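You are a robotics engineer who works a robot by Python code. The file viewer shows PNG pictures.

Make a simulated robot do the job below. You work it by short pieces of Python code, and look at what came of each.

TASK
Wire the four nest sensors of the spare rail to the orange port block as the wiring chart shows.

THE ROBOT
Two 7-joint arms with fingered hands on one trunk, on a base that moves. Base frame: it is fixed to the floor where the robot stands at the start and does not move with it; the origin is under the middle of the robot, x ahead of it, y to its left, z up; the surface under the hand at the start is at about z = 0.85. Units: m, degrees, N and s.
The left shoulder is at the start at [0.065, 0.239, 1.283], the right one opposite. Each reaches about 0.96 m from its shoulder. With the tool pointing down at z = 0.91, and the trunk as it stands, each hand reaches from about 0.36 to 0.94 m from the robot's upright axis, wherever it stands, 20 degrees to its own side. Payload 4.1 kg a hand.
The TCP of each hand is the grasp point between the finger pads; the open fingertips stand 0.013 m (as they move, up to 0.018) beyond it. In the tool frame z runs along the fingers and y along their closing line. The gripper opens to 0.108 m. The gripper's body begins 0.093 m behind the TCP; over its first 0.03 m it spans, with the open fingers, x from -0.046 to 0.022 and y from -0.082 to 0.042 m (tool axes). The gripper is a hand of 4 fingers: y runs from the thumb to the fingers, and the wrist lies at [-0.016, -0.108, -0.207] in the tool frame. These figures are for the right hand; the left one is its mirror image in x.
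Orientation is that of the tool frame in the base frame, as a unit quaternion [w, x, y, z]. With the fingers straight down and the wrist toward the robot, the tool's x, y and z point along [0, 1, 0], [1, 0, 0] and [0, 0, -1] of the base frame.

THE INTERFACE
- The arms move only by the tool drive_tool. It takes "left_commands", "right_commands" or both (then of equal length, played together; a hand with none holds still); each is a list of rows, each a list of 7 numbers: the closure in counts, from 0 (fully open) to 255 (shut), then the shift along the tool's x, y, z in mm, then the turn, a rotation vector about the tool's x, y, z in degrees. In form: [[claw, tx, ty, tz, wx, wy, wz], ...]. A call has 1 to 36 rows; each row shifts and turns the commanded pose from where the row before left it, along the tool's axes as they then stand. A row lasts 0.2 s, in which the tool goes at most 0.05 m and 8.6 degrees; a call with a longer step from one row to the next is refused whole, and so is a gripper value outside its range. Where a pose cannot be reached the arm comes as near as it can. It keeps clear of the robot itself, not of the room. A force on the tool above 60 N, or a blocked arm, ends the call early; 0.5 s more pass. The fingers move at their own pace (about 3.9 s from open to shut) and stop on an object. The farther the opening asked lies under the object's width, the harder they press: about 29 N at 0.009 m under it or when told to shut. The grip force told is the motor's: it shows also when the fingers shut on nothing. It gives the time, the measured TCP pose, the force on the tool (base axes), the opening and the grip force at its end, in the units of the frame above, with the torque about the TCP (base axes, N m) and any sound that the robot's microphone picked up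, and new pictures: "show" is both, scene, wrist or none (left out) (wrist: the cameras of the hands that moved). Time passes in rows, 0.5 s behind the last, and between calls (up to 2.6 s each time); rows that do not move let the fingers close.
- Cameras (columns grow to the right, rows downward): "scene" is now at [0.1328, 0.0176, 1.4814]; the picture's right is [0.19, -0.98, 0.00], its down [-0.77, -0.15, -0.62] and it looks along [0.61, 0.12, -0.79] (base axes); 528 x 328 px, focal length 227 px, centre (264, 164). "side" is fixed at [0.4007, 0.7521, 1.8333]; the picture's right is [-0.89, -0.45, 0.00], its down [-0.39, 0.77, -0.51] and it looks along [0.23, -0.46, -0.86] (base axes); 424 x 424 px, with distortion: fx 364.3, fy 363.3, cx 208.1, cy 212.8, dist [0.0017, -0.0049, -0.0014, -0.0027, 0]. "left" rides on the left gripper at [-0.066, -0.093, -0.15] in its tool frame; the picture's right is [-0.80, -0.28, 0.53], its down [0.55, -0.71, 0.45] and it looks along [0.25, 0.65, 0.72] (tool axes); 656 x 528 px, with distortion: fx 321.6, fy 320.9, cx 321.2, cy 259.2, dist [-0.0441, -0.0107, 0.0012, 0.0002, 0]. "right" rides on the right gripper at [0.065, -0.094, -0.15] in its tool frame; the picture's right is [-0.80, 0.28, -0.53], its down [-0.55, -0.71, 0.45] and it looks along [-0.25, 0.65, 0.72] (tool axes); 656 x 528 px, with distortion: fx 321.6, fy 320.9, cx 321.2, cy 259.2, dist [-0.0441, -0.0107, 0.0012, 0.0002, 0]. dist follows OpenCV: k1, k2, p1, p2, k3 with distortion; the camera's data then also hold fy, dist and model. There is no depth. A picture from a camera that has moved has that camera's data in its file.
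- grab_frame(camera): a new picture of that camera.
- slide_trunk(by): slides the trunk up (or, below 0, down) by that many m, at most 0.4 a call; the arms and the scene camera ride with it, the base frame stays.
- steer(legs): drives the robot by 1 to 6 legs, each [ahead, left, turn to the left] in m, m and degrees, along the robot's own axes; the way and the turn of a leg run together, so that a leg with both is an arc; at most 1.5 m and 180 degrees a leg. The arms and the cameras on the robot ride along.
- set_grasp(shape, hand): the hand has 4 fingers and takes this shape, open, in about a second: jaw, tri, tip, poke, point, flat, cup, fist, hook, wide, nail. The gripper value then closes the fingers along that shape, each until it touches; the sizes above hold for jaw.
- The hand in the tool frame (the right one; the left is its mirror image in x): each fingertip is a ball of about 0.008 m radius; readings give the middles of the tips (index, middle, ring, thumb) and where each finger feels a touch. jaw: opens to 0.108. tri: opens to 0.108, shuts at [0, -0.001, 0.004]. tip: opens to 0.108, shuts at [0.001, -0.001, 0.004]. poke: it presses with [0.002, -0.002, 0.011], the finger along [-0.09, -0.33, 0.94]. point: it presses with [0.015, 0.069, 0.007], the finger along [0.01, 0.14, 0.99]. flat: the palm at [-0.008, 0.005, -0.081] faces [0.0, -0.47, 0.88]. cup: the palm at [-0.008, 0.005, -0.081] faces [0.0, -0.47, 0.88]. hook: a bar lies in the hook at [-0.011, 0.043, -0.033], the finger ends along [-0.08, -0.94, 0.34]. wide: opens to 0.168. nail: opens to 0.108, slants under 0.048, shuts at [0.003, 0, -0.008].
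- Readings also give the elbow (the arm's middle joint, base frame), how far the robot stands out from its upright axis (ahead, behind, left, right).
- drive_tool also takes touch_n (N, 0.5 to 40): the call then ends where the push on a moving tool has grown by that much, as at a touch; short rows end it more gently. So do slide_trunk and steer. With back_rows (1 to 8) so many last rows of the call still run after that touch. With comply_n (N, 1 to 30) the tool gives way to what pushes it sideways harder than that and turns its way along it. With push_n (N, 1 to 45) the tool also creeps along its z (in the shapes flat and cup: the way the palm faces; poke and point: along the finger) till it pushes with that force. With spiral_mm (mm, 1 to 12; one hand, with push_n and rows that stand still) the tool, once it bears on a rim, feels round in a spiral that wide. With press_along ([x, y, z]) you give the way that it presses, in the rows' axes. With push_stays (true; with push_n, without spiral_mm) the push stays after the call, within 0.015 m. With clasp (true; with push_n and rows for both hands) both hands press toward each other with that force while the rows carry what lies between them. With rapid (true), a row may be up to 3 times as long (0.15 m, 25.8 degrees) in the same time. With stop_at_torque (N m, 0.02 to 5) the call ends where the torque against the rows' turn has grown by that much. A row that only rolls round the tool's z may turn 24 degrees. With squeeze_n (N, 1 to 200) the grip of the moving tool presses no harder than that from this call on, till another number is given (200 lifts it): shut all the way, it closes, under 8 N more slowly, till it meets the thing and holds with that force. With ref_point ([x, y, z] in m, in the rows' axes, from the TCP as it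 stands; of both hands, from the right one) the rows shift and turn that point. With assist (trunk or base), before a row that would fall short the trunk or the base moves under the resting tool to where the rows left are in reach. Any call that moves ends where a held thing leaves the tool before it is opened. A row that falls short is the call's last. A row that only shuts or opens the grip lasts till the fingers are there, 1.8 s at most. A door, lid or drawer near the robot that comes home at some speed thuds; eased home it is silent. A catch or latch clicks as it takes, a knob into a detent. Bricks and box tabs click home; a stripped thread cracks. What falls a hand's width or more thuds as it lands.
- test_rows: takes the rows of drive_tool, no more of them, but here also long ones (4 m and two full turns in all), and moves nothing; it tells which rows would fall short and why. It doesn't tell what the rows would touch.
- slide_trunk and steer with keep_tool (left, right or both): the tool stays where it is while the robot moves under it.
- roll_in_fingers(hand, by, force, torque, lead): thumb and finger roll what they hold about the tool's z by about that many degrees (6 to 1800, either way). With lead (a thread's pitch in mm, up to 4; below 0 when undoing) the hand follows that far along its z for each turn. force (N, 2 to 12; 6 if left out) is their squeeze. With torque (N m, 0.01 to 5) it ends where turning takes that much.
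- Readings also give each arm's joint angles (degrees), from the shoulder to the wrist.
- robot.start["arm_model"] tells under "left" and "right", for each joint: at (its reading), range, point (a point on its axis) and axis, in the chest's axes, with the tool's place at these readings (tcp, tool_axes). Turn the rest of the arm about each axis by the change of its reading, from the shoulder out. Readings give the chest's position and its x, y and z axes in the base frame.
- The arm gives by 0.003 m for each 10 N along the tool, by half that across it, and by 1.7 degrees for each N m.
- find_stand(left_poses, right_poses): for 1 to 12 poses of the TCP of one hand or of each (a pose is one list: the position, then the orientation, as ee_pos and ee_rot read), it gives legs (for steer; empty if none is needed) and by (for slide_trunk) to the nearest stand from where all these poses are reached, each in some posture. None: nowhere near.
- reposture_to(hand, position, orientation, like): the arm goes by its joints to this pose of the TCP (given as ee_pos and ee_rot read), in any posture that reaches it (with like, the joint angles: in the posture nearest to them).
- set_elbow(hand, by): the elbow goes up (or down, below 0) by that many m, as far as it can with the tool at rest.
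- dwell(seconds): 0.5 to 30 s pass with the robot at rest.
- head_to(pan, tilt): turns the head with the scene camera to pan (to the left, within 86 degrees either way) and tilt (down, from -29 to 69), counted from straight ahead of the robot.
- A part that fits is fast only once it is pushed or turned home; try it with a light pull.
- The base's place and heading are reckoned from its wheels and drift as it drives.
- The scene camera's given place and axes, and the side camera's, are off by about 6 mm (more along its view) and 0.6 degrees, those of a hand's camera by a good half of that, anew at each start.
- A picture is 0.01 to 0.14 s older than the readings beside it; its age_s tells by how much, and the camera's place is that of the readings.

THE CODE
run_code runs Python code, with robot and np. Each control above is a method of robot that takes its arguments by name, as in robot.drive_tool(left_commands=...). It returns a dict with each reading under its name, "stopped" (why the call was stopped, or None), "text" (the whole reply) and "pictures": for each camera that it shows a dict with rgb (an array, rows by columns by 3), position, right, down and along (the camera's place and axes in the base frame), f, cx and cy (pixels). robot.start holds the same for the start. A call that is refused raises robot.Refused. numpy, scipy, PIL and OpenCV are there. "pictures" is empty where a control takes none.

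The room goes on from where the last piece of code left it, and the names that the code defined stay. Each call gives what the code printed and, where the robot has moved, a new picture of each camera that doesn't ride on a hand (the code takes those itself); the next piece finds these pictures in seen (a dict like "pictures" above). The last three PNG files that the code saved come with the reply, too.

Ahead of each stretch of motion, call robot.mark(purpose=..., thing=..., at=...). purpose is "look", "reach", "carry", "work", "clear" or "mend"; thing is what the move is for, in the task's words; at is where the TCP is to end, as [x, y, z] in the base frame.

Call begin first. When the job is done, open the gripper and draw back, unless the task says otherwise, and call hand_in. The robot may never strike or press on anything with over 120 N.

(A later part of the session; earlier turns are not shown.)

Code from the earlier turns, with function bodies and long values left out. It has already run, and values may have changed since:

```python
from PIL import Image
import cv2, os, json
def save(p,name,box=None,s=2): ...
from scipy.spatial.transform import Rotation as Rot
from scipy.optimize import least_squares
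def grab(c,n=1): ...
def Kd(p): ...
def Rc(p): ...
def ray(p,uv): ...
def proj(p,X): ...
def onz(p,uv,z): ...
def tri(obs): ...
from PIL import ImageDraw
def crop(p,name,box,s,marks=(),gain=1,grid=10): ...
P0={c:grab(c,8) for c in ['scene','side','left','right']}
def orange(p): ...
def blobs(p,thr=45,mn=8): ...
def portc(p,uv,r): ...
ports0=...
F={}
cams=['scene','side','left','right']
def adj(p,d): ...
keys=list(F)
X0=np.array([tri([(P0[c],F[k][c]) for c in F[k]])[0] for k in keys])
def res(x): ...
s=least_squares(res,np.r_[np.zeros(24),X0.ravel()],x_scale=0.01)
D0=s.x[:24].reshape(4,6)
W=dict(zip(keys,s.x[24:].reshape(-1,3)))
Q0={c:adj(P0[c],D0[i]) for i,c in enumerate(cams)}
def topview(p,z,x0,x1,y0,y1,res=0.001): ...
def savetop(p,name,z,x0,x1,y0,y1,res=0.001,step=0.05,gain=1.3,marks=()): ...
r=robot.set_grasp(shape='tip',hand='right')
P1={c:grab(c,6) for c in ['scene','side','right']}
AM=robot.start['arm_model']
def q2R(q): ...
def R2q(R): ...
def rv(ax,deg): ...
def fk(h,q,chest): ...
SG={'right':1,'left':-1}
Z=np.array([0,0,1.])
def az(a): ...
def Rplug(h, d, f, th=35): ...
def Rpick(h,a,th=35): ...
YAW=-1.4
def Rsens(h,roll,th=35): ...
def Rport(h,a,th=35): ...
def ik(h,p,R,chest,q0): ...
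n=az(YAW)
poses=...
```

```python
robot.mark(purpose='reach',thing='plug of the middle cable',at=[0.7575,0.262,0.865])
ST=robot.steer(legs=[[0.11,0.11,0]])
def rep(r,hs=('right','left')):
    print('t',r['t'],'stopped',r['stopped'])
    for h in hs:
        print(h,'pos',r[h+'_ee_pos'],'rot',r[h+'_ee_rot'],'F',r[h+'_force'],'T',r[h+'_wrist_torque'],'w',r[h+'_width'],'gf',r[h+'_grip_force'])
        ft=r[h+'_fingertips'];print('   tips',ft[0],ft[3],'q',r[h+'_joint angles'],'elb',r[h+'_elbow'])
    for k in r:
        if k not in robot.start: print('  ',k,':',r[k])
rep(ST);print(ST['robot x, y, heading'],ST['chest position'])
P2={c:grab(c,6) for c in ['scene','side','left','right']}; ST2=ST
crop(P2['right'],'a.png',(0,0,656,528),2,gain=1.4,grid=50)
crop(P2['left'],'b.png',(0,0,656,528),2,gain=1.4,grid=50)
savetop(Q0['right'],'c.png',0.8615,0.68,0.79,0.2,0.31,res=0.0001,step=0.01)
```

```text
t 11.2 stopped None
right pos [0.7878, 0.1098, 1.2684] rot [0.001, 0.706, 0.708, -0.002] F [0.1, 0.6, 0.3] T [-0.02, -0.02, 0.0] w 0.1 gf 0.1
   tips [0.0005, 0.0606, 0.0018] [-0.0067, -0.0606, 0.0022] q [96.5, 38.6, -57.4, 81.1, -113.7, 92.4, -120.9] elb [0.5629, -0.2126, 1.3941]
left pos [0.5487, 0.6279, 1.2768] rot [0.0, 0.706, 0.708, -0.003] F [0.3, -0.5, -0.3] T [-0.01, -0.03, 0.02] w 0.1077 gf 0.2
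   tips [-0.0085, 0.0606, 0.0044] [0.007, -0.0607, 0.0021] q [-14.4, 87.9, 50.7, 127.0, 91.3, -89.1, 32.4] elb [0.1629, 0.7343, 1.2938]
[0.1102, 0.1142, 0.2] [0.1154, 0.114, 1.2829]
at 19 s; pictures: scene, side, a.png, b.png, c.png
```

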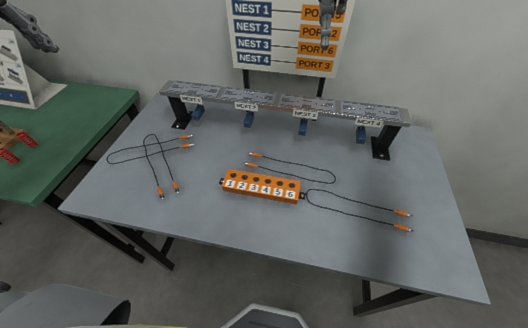

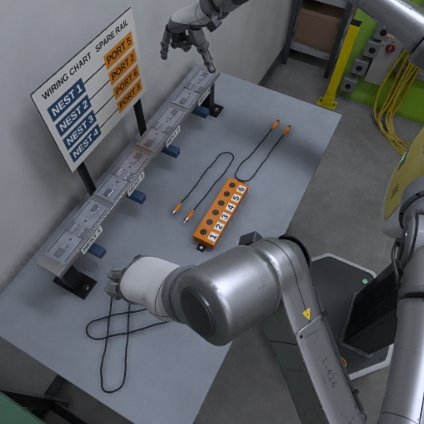

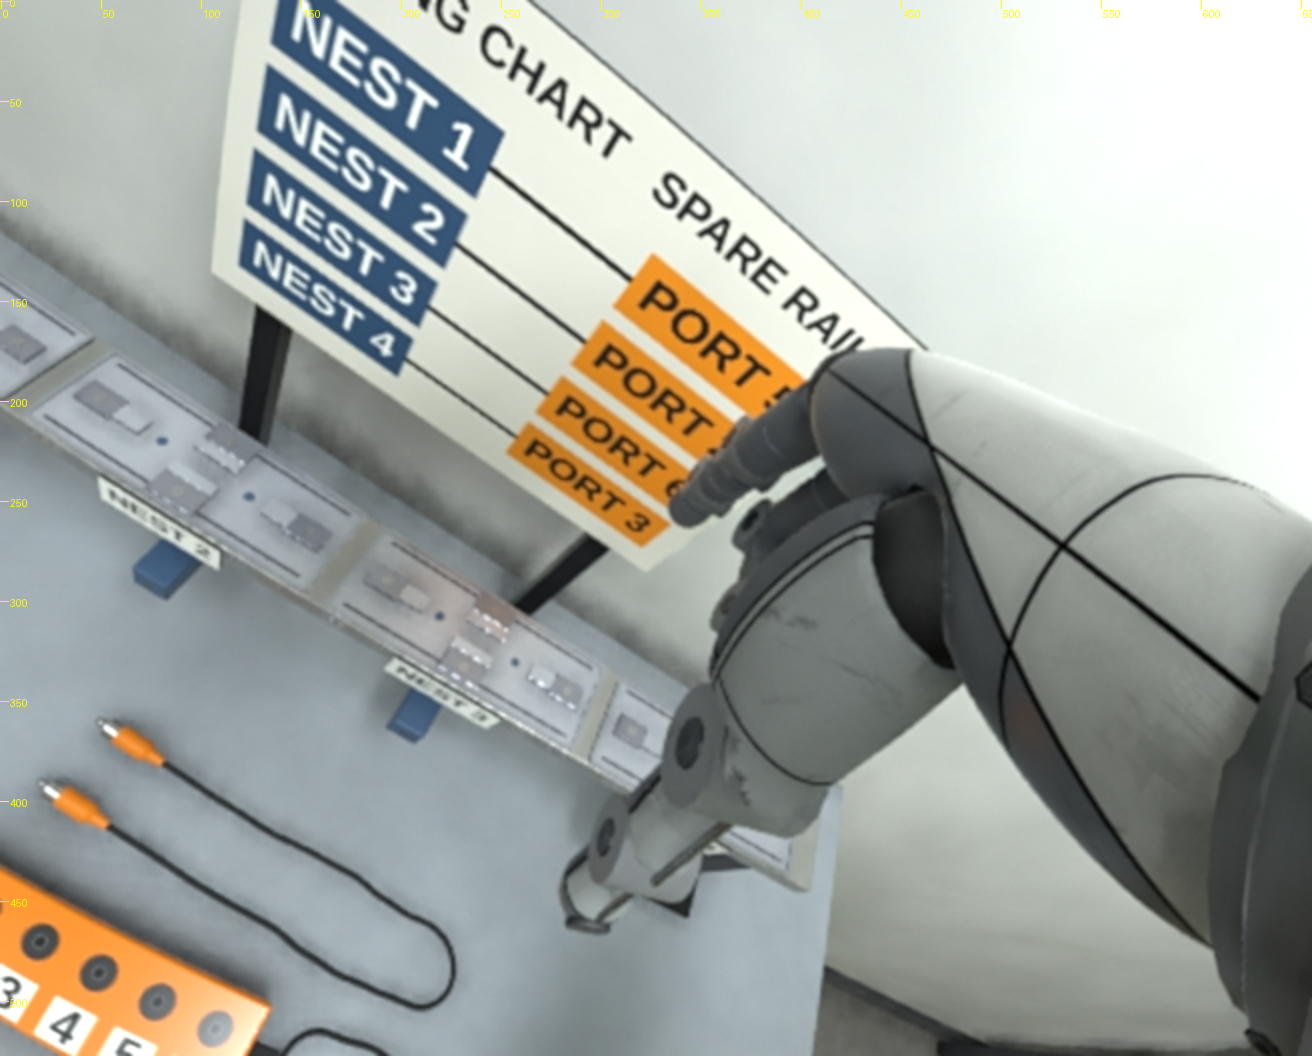

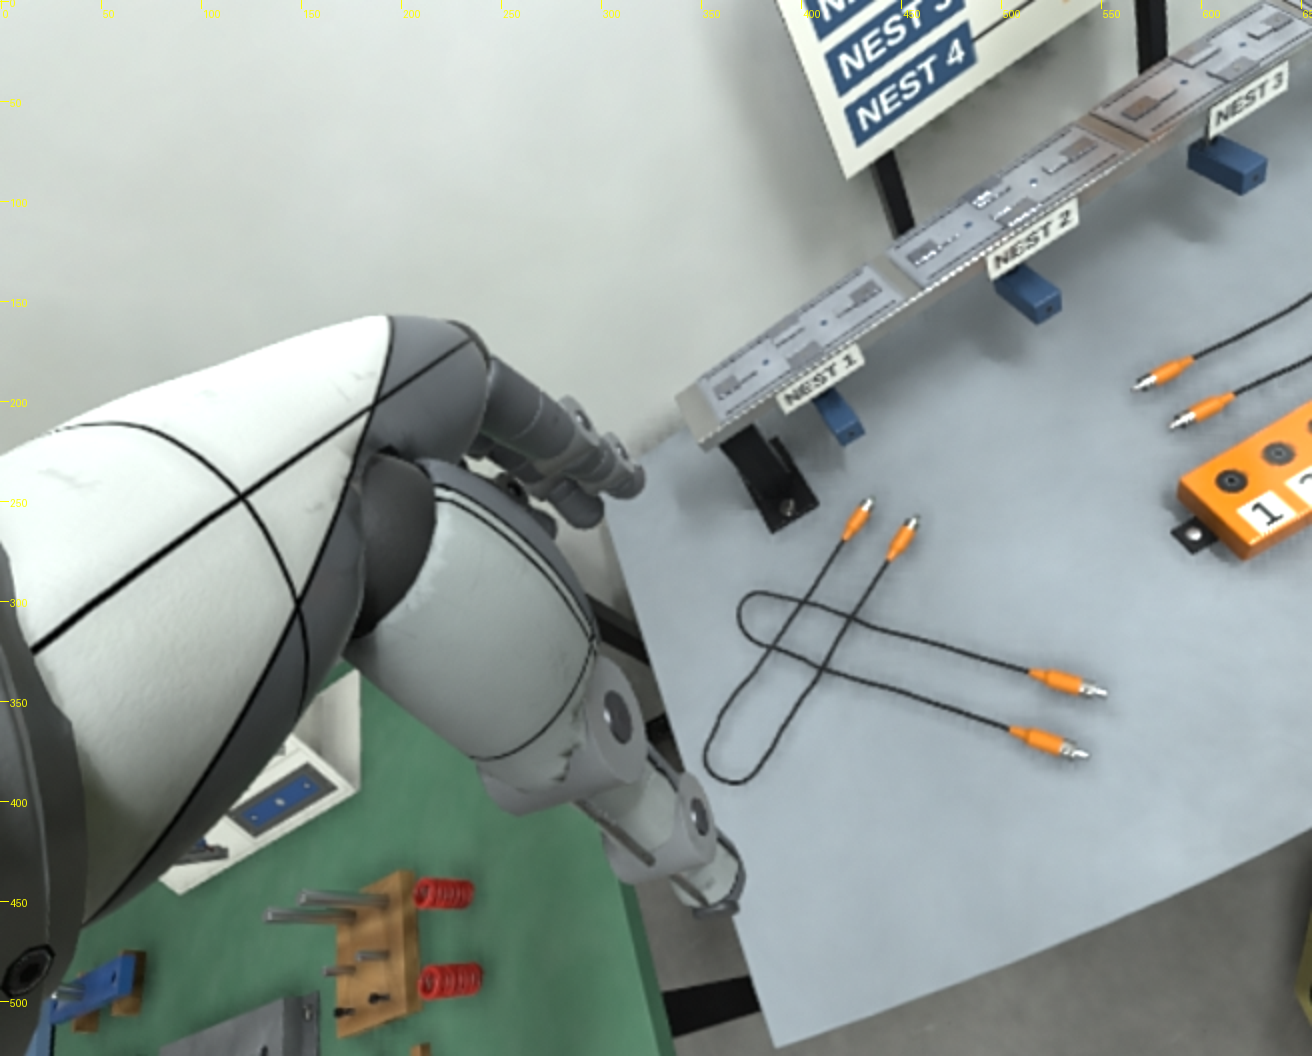

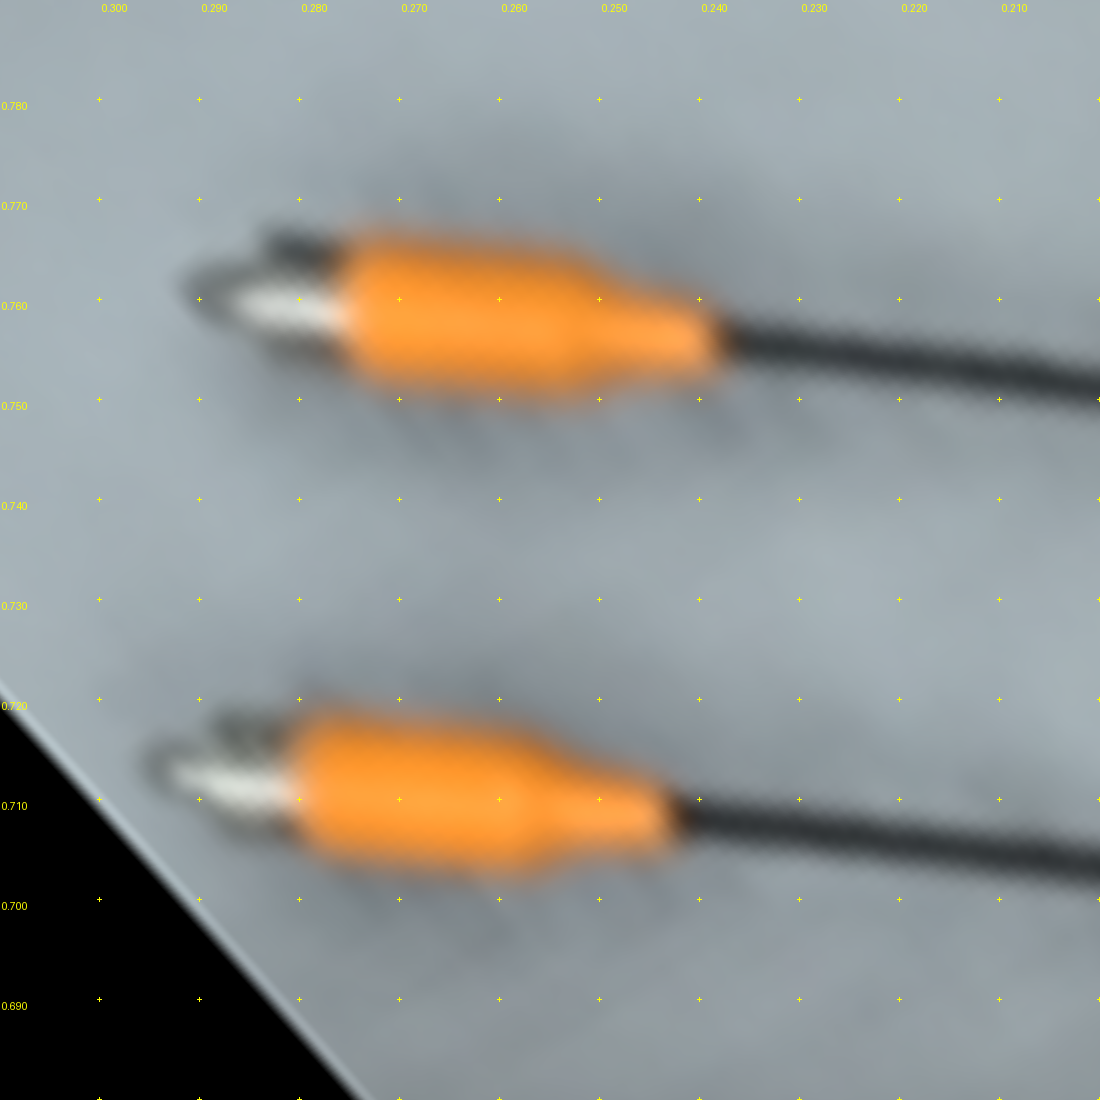

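```python
for i,c in enumerate(cams):
    q=adj(P2[c],D0[i]); uv=proj(q,W['C1']); b=min(blobs(q),key=lambda b:np.hypot(b[0]-uv[0],b[1]-uv[1])); print(c,(onz(q,b[:2],W['C1'][2])-W['C1']).round(4))
from scipy.spatial.transform import Slerp
def cur(h,r=None):
    r=r or ST
    return np.array(r[h+'_ee_pos'],float),q2R(r[h+'_ee_rot'])
CLAW={'right':0,'left':0}
def path(p0,R0,wps,v=0.036,w=7.0,sm=3):
    ps=[p0]+[np.array(a[0],float) for a in wps];Rs=Rot.from_matrix(np.array([R0]+[a[1] for a in wps]))
    T=[0]
    for i in range(len(wps)):
        vi=wps[i][2] if len(wps[i])>2 else v
        T.append(T[-1]+max(np.linalg.norm(ps[i+1]-ps[i])/vi,np.degrees((Rs[i+1]*Rs[i].inv()).magnitude())/w,1e-3))
    T=np.array(T);N=max(1,int(np.ceil(T[-1])));T=T*N/T[-1];T[-1]=N
    sl=Slerp(T,Rs);ps=np.array(ps);out=[]
    for k in range(1,N+sm+1):
        tt=np.clip(np.linspace(k-sm,k,21),0,N)
        out.append((np.array([np.interp(tt,T,ps[:,j]).mean() for j in range(3)]),sl(tt).mean().as_matrix()))
    return out
def torows(p,R,traj,claw):
    rows=[]
    for i,(a,B) in enumerate(traj):
        c=claw[min(i,len(claw)-1)] if hasattr(claw,'__len__') else claw
        rows.append([float(c)]+[float(x) for x in R.T@(a-p)*1000]+[float(x) for x in np.degrees(Rot.from_matrix(R.T@B).as_rotvec())]);p,R=a,B
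    return rows
def plan(h,wps,claw=None,**k):
    p,R=cur(h); return torows(p,R,path(p,R,wps,**k),CLAW[h] if claw is None else claw)
def drive(h,rows,quiet=False,**k):
    global ST
    ST=robot.drive_tool(**{h+'_commands':rows},**k); CLAW[h]=rows[-1][0]
    if not quiet: rep(ST,(h,))
    return ST
def test(h,rows):
    t=robot.test_rows(**{h+'_commands':rows})['text']; print(len(rows),'rows:',t); return t
PIN={'right':np.array([0.0005,-0.0005,0.0035]),'left':np.array([-0.0005,-0.0005,0.0035])}
R=Rpick('right',84.5); g=np.array([0.7585,0.263,0.8615])
tp=g-R@PIN['right']+0.05*Z
rows=plan('right',[(tp+np.array([-0.02,-0.02,0.1]),R),(tp,R,0.028)],claw=170)
test('right',rows)
```

```text
scene [0.0004 0.0014 0.    ]
side [-0.0003 -0.0006 -0.    ]
left [0.0014 0.     0.    ]
right [-0.0001  0.0005  0.    ]
15 rows: every row is in reach
right fingertips at the last pose, as now bent (base frame): [[0.816, 0.256, 0.914], [0.748, 0.223, 0.952], [0.742, 0.203, 0.95], [0.694, 0.26, 0.911]]
at 22 s; pictures: scene, side
```

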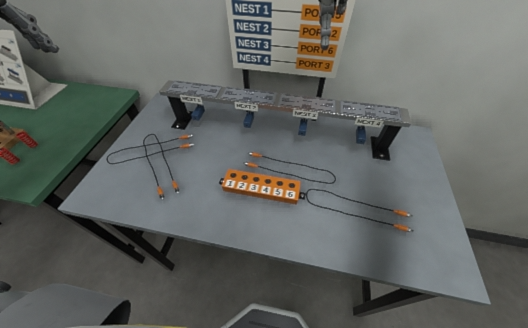

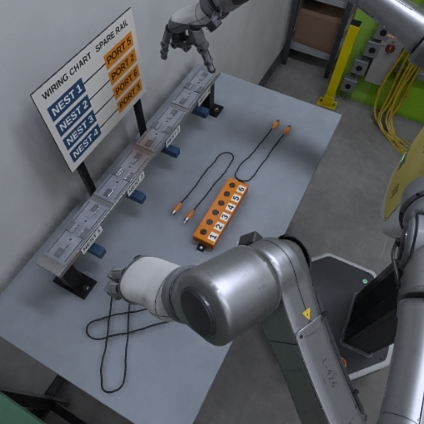

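```python
drive('right',rows)
V={}
def snap(name,h,n=4):
    p=grab(h,n); p['h']=h; p['st']=ST; V[name]=p; return p
p=snap('c1pre','right')
crop(p,'a.png',(0,0,656,528),2,gain=1.4,grid=50,marks=proj(adj(p,D0[3]),np.array([W[k] for k in ['C1','C2','S2','S1']])))
savetop(adj(p,D0[3]),'c.png',0.8615,0.68,0.79,0.2,0.31,res=0.0001,step=0.01)
a,B=cur('right'); print((p['position']-a)@B,Rc(p)@B)
```

```text
t 27.6 stopped None
right pos [0.7551, 0.2573, 0.9173] rot [-0.205, 0.706, 0.641, 0.222] F [-0.1, 0.5, 0.1] T [0.0, 0.01, 0.0] w 0.0345 gf 0.1
   tips [0.0001, 0.0245, 0.0044] [-0.0017, -0.0265, 0.0029] q [60.3, 22.5, -64.5, 85.5, -151.3, 54.1, -81.5] elb [0.538, -0.1852, 1.1244]
   right joints allow a turn about the tool's z of : [130.0, -150.0]
[ 0.06659313 -0.09497411 -0.14811959] [[-0.79679079  0.28144251 -0.53470979]
 [-0.54935399 -0.70595146  0.44703773]
 [-0.25166374  0.6499405   0.71710718]]
at 28 s; pictures: scene, side, a.png, c.png
```

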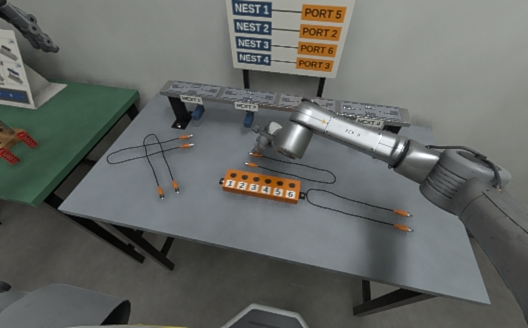

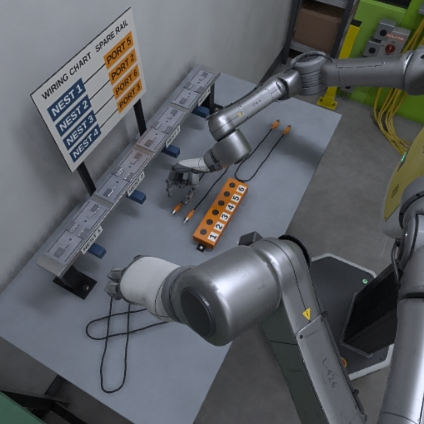

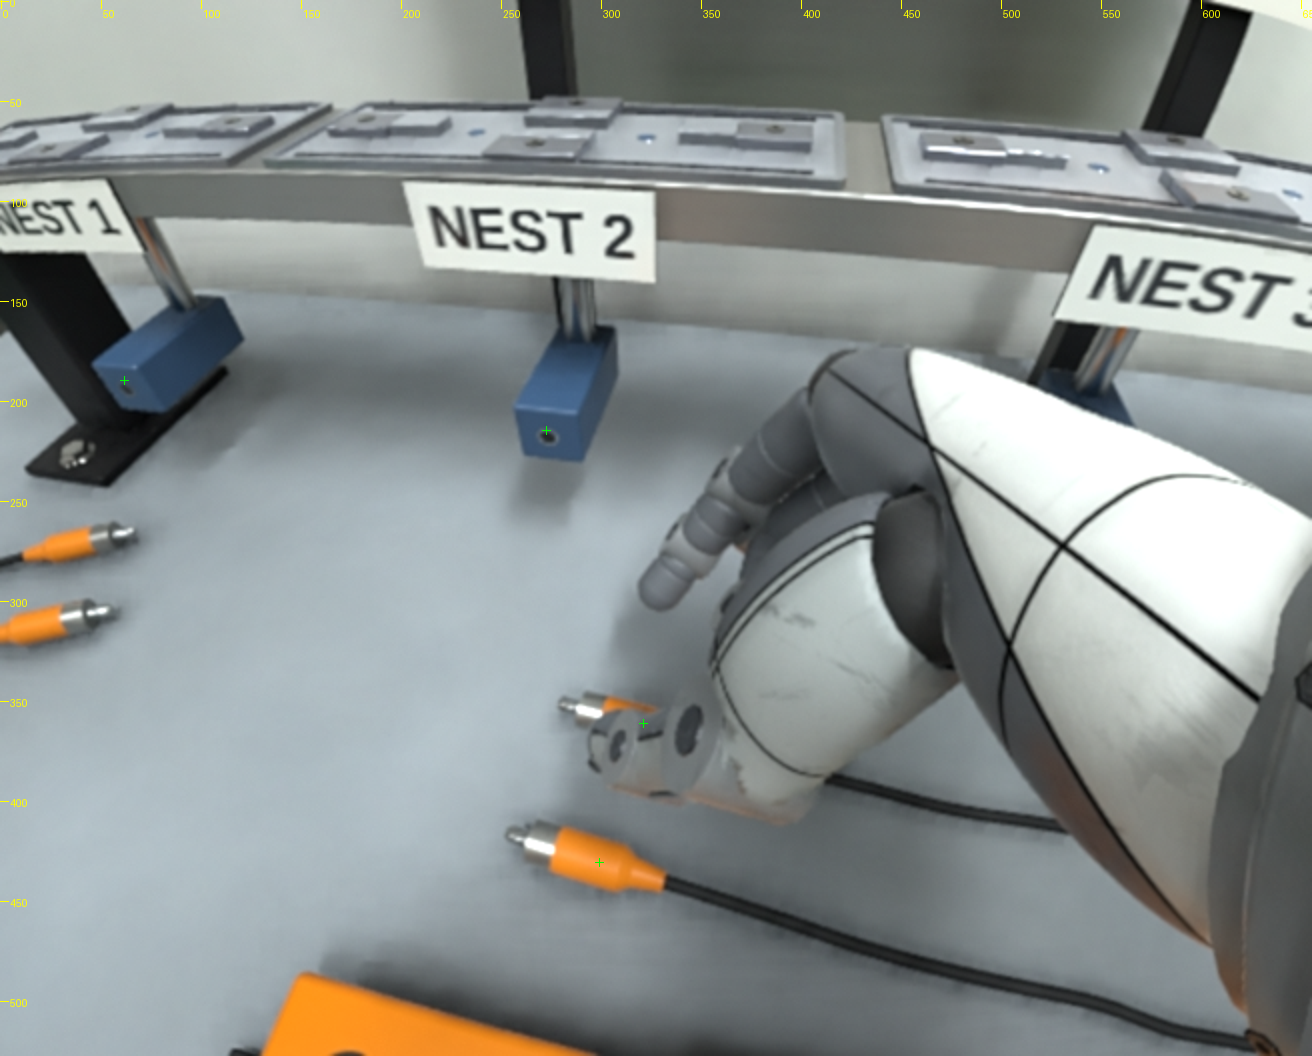

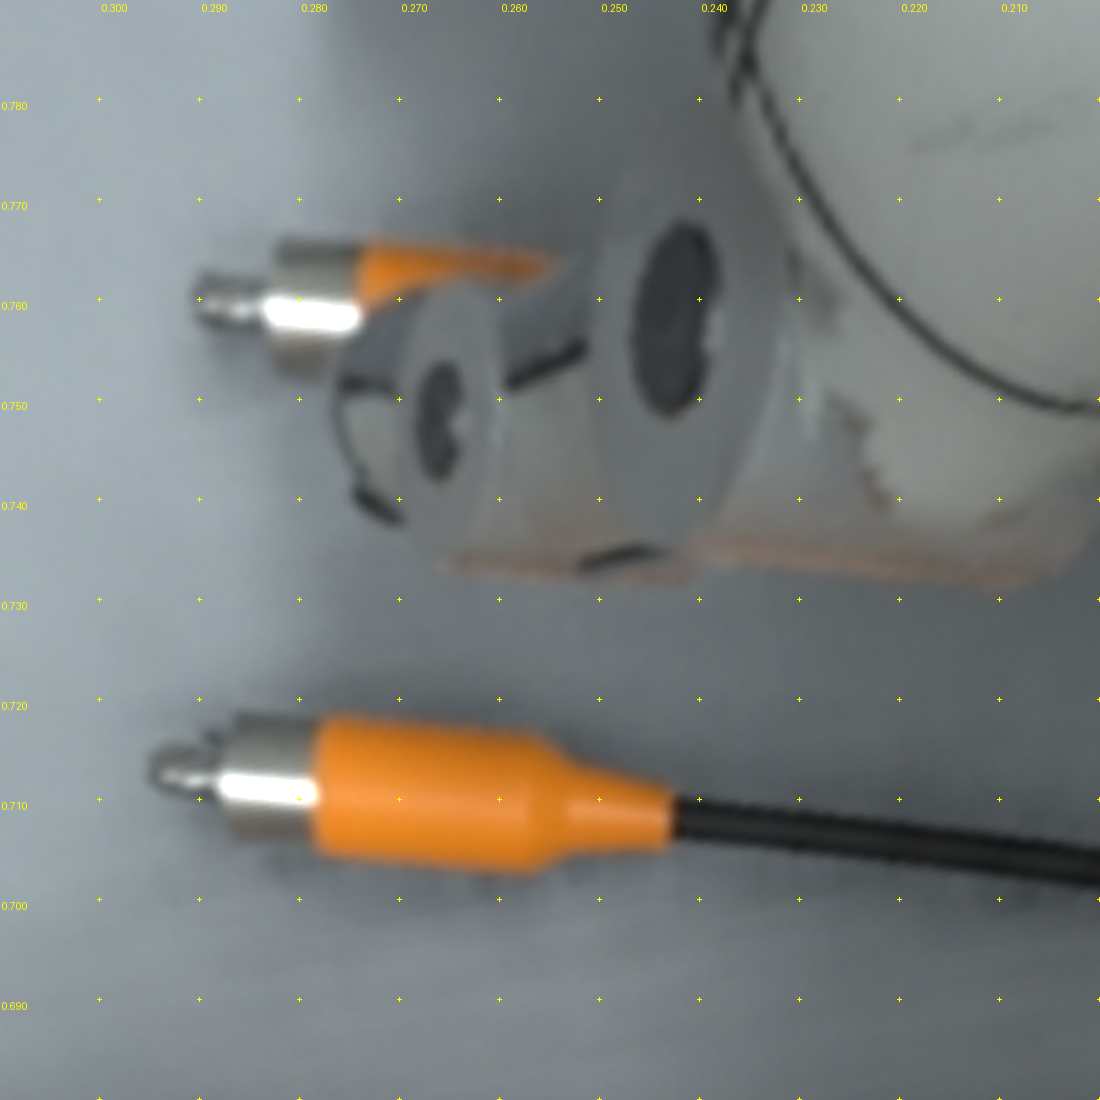

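```python
ST=robot.dwell(seconds=0.5); rep(ST,('right',))
pold=p;p=snap('c1pre','right')
print(pold['position'],p['position'])
for h,pp,st in [('right',p,ST),('right',P0['right'],robot.start),('right',P2['right'],ST2),('left',P0['left'],robot.start),('left',P2['left'],ST2),('left',grab('left'),ST)]:
    a,B=cur(h,st); print(h,((pp['position']-a)@B).round(4),(Rc(pp)@B).round(4).ravel())
print(tp,ST['chest position'],ST['chest axes'],ST['robot x, y, heading'])
a,B=cur('right');ft=np.array(ST['right_fingertips'])@B.T+a
crop(p,'a.png',(245,180,365,400),6,gain=1.7,marks=proj(p,ft))
crop(p,'b.png',(250,195,300,235),20,gain=2.2)
crop(p,'c.png',(245,400,345,455),14,gain=1.3)
```

```text
t 28.1 stopped None
right pos [0.7552, 0.2571, 0.9172] rot [-0.205, 0.706, 0.641, 0.222] F [0.0, -0.2, 1.0] T [0.02, -0.02, -0.02] w 0.0345 gf 0.0
   tips [0.0001, 0.0245, 0.0044] [-0.0017, -0.0265, 0.0029] q [60.3, 22.5, -64.5, 85.5, -151.3, 54.0, -81.5] elb [0.538, -0.1852, 1.1244]
   left_mean force : [-0.15, -0.5, 0.19]
   right_mean force : [-0.18, 0.01, -0.19]
[0.6584 0.2355 1.0772] [0.6585 0.2354 1.0771]
right [ 0.0667 -0.095  -0.1481] [-0.7969  0.2814 -0.5345 -0.5491 -0.7064  0.4468 -0.2519  0.6495  0.7174]
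right [ 0.0658 -0.0938 -0.1512] [-0.7988  0.2823 -0.5312 -0.548  -0.7056  0.4491 -0.248   0.6499  0.7184]
right [ 0.0637 -0.0966 -0.1519] [-0.799   0.2835 -0.5303 -0.5478 -0.7068  0.4476 -0.2479  0.6481  0.72  ]
left [-0.0643 -0.0946 -0.1513] [-0.7988 -0.2824  0.5313  0.5476 -0.7071  0.4475  0.2493  0.6483  0.7194]
left [-0.0676 -0.0975 -0.152 ] [-0.7962 -0.2815  0.5355  0.5504 -0.7045  0.448   0.2511  0.6515  0.7159]
left [-0.0657 -0.0941 -0.151 ] [-0.797  -0.2823  0.5339  0.5498 -0.7051  0.4478  0.2501  0.6505  0.7172]
[0.75876603 0.26054611 0.91408024] [0.1156, 0.1135, 1.2815] [[1.0, 0.0028, -0.0033], [-0.0028, 1.0, -0.0021], [0.0033, 0.0021, 1.0]] [0.1101, 0.1141, 0.2]
at 28 s; pictures: scene, side, a.png, b.png, c.png
```

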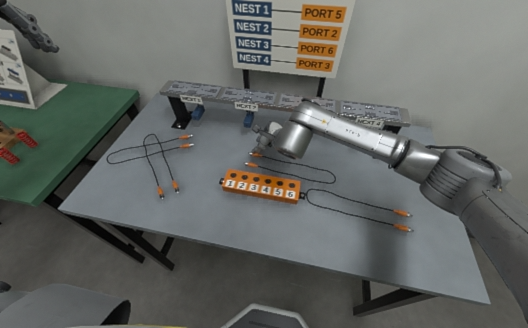

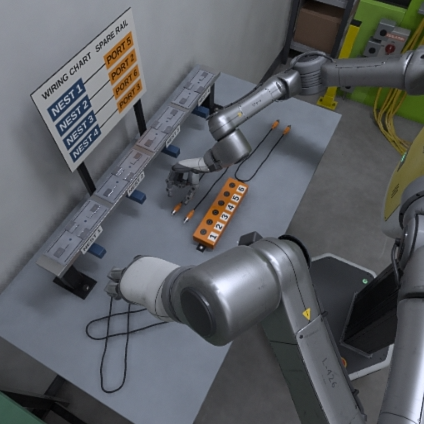

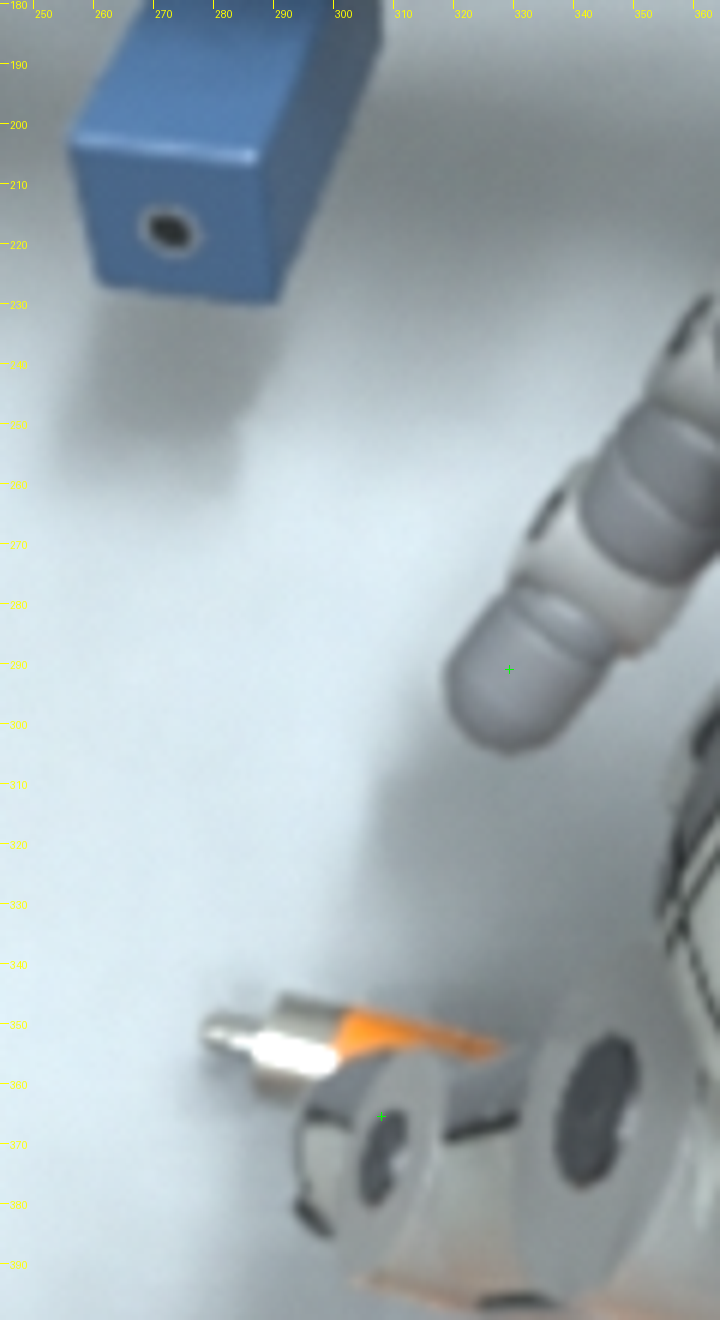

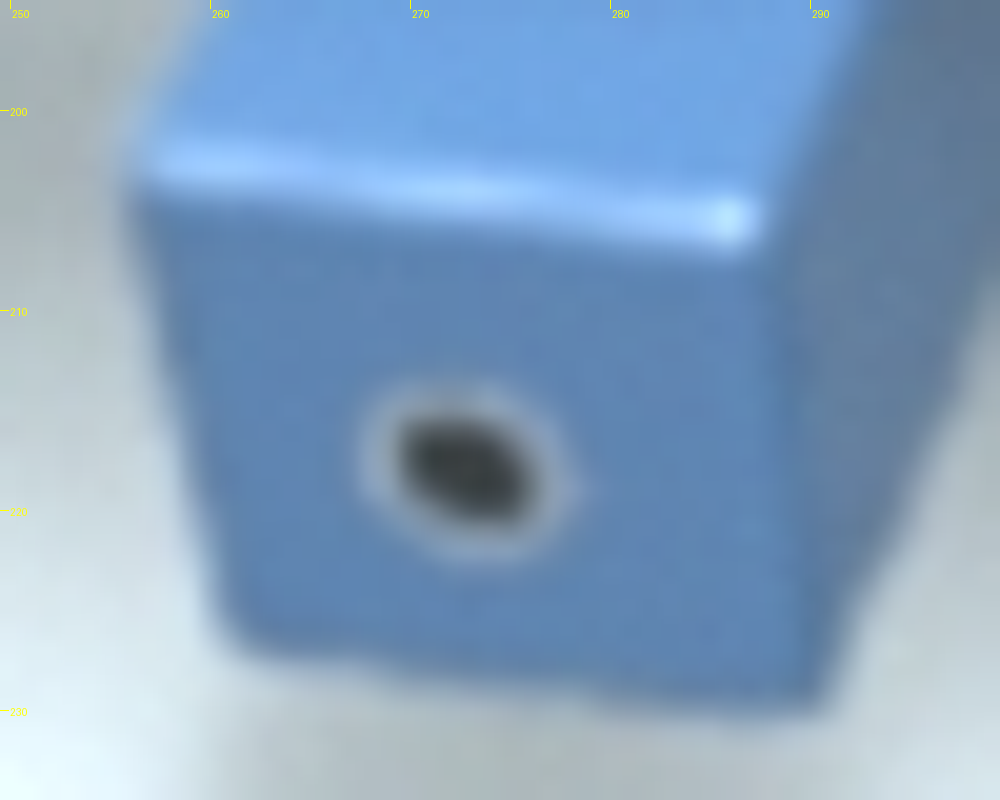

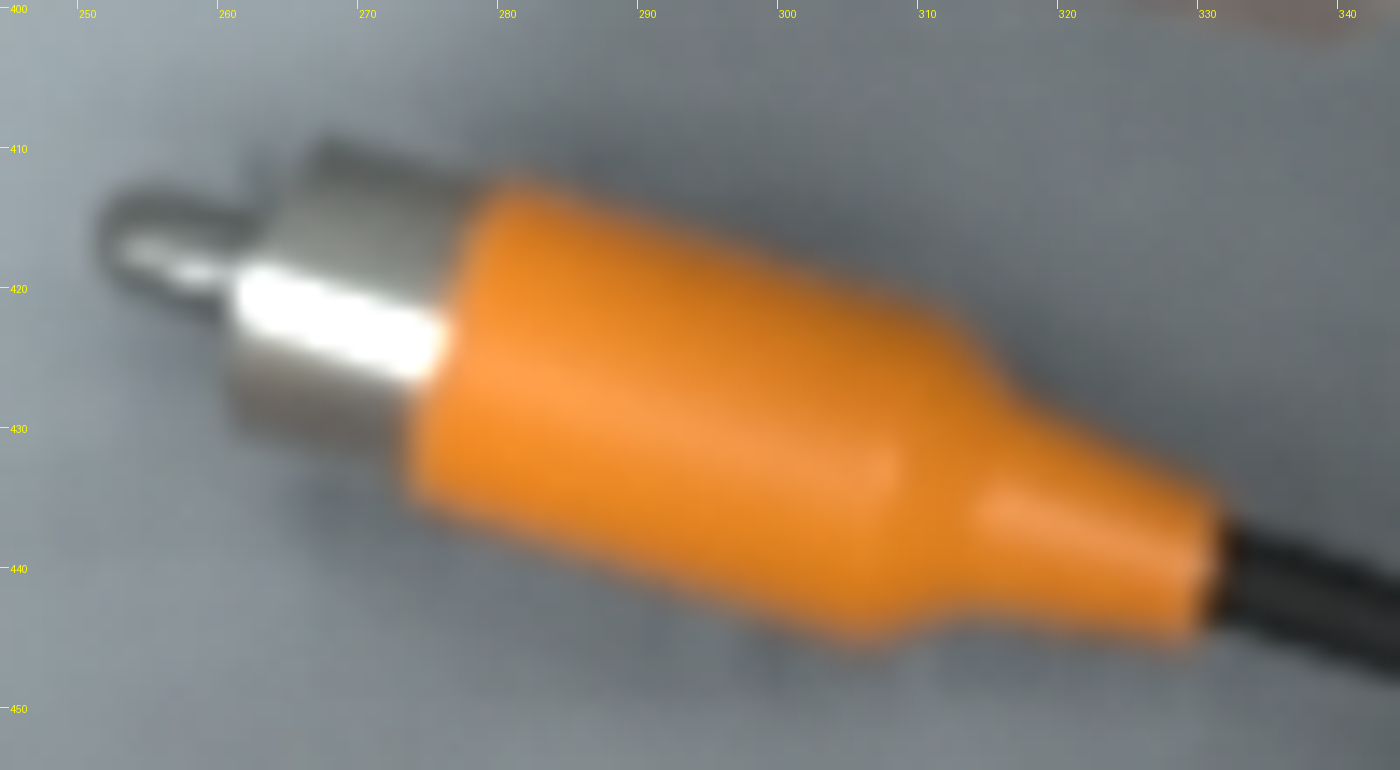

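```python
for c in cams:
    V['0'+c]=dict(P0[c],h=c); V['2'+c]=dict(P2[c],h=c)
del V['2side']
nx=az(YAW); ny=az(YAW+90)
LM={}
def gray(p,mode):
    if 'g' not in p:
        a=np.asarray(p['rgb'],np.float32); p['g']={'l':a.mean(2),'o':a[...,0]-a[...,2],'b':a[...,2].copy()}
    return p['g'][mode]
def patch(p,q,X,e1,e2,hw,hh,res,mode):
    us=np.arange(-hw,hw+1)*res;vs=np.arange(-hh,hh+1)*res
    UU,VV=np.meshgrid(us,vs);pts=X+UU.reshape(-1,1)*e1+VV.reshape(-1,1)*e2
    uv=proj(q,pts).reshape(len(vs),len(us),2).astype(np.float32)
    return cv2.remap(gray(p,mode),uv[...,0],uv[...,1],cv2.INTER_CUBIC,borderMode=cv2.BORDER_REPLICATE)
def disc(hw,res,r,blur):
    u=np.arange(-hw,hw+1)*res;d=np.hypot(*np.meshgrid(u,u));return (1/(1+np.exp(-(d-r)/blur))).astype(np.float32)
MNT={c:D0[i].copy() for i,c in enumerate(cams)}; DV={}
def Q(k): return adj(adj(V[k],DV.get(k,np.zeros(6))),MNT[V[k]['h']])
ims=[savetop(Q('0left'),None,0.8838,0.57,0.67,0.08,0.35,res=0.0002,step=0.01),savetop(Q('0right'),None,0.8838,0.57,0.67,0.08,0.35,res=0.0002,step=0.01)]
Image.fromarray(np.vstack([np.array(i) for i in ims])).save('a.png')
rowsI=[]
for k in ['c1pre','0left','0right']:
    rowsI.append(patch(V[k],Q(k),np.array([0.848,0.21,0.97]),-ny,-Z,800,160,0.0005,'l'))
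Image.fromarray(np.clip(np.vstack(rowsI)*1.4,0,255).astype(np.uint8)).save('b.png')
print(proj(V['c1pre'],ft),proj(Q('c1pre'),ft))
```

```text
[[329.3742628  291.11697202]
 [395.8328438  304.48191097]
 [436.63590932 323.50622584]
 [308.14545123 365.63831284]] [[327.74696162 292.69673686]
 [393.66562259 306.52049888]
 [434.36628469 325.46589377]
 [306.50907591 367.48473079]]
at 28 s; pictures: a.png, b.png
```

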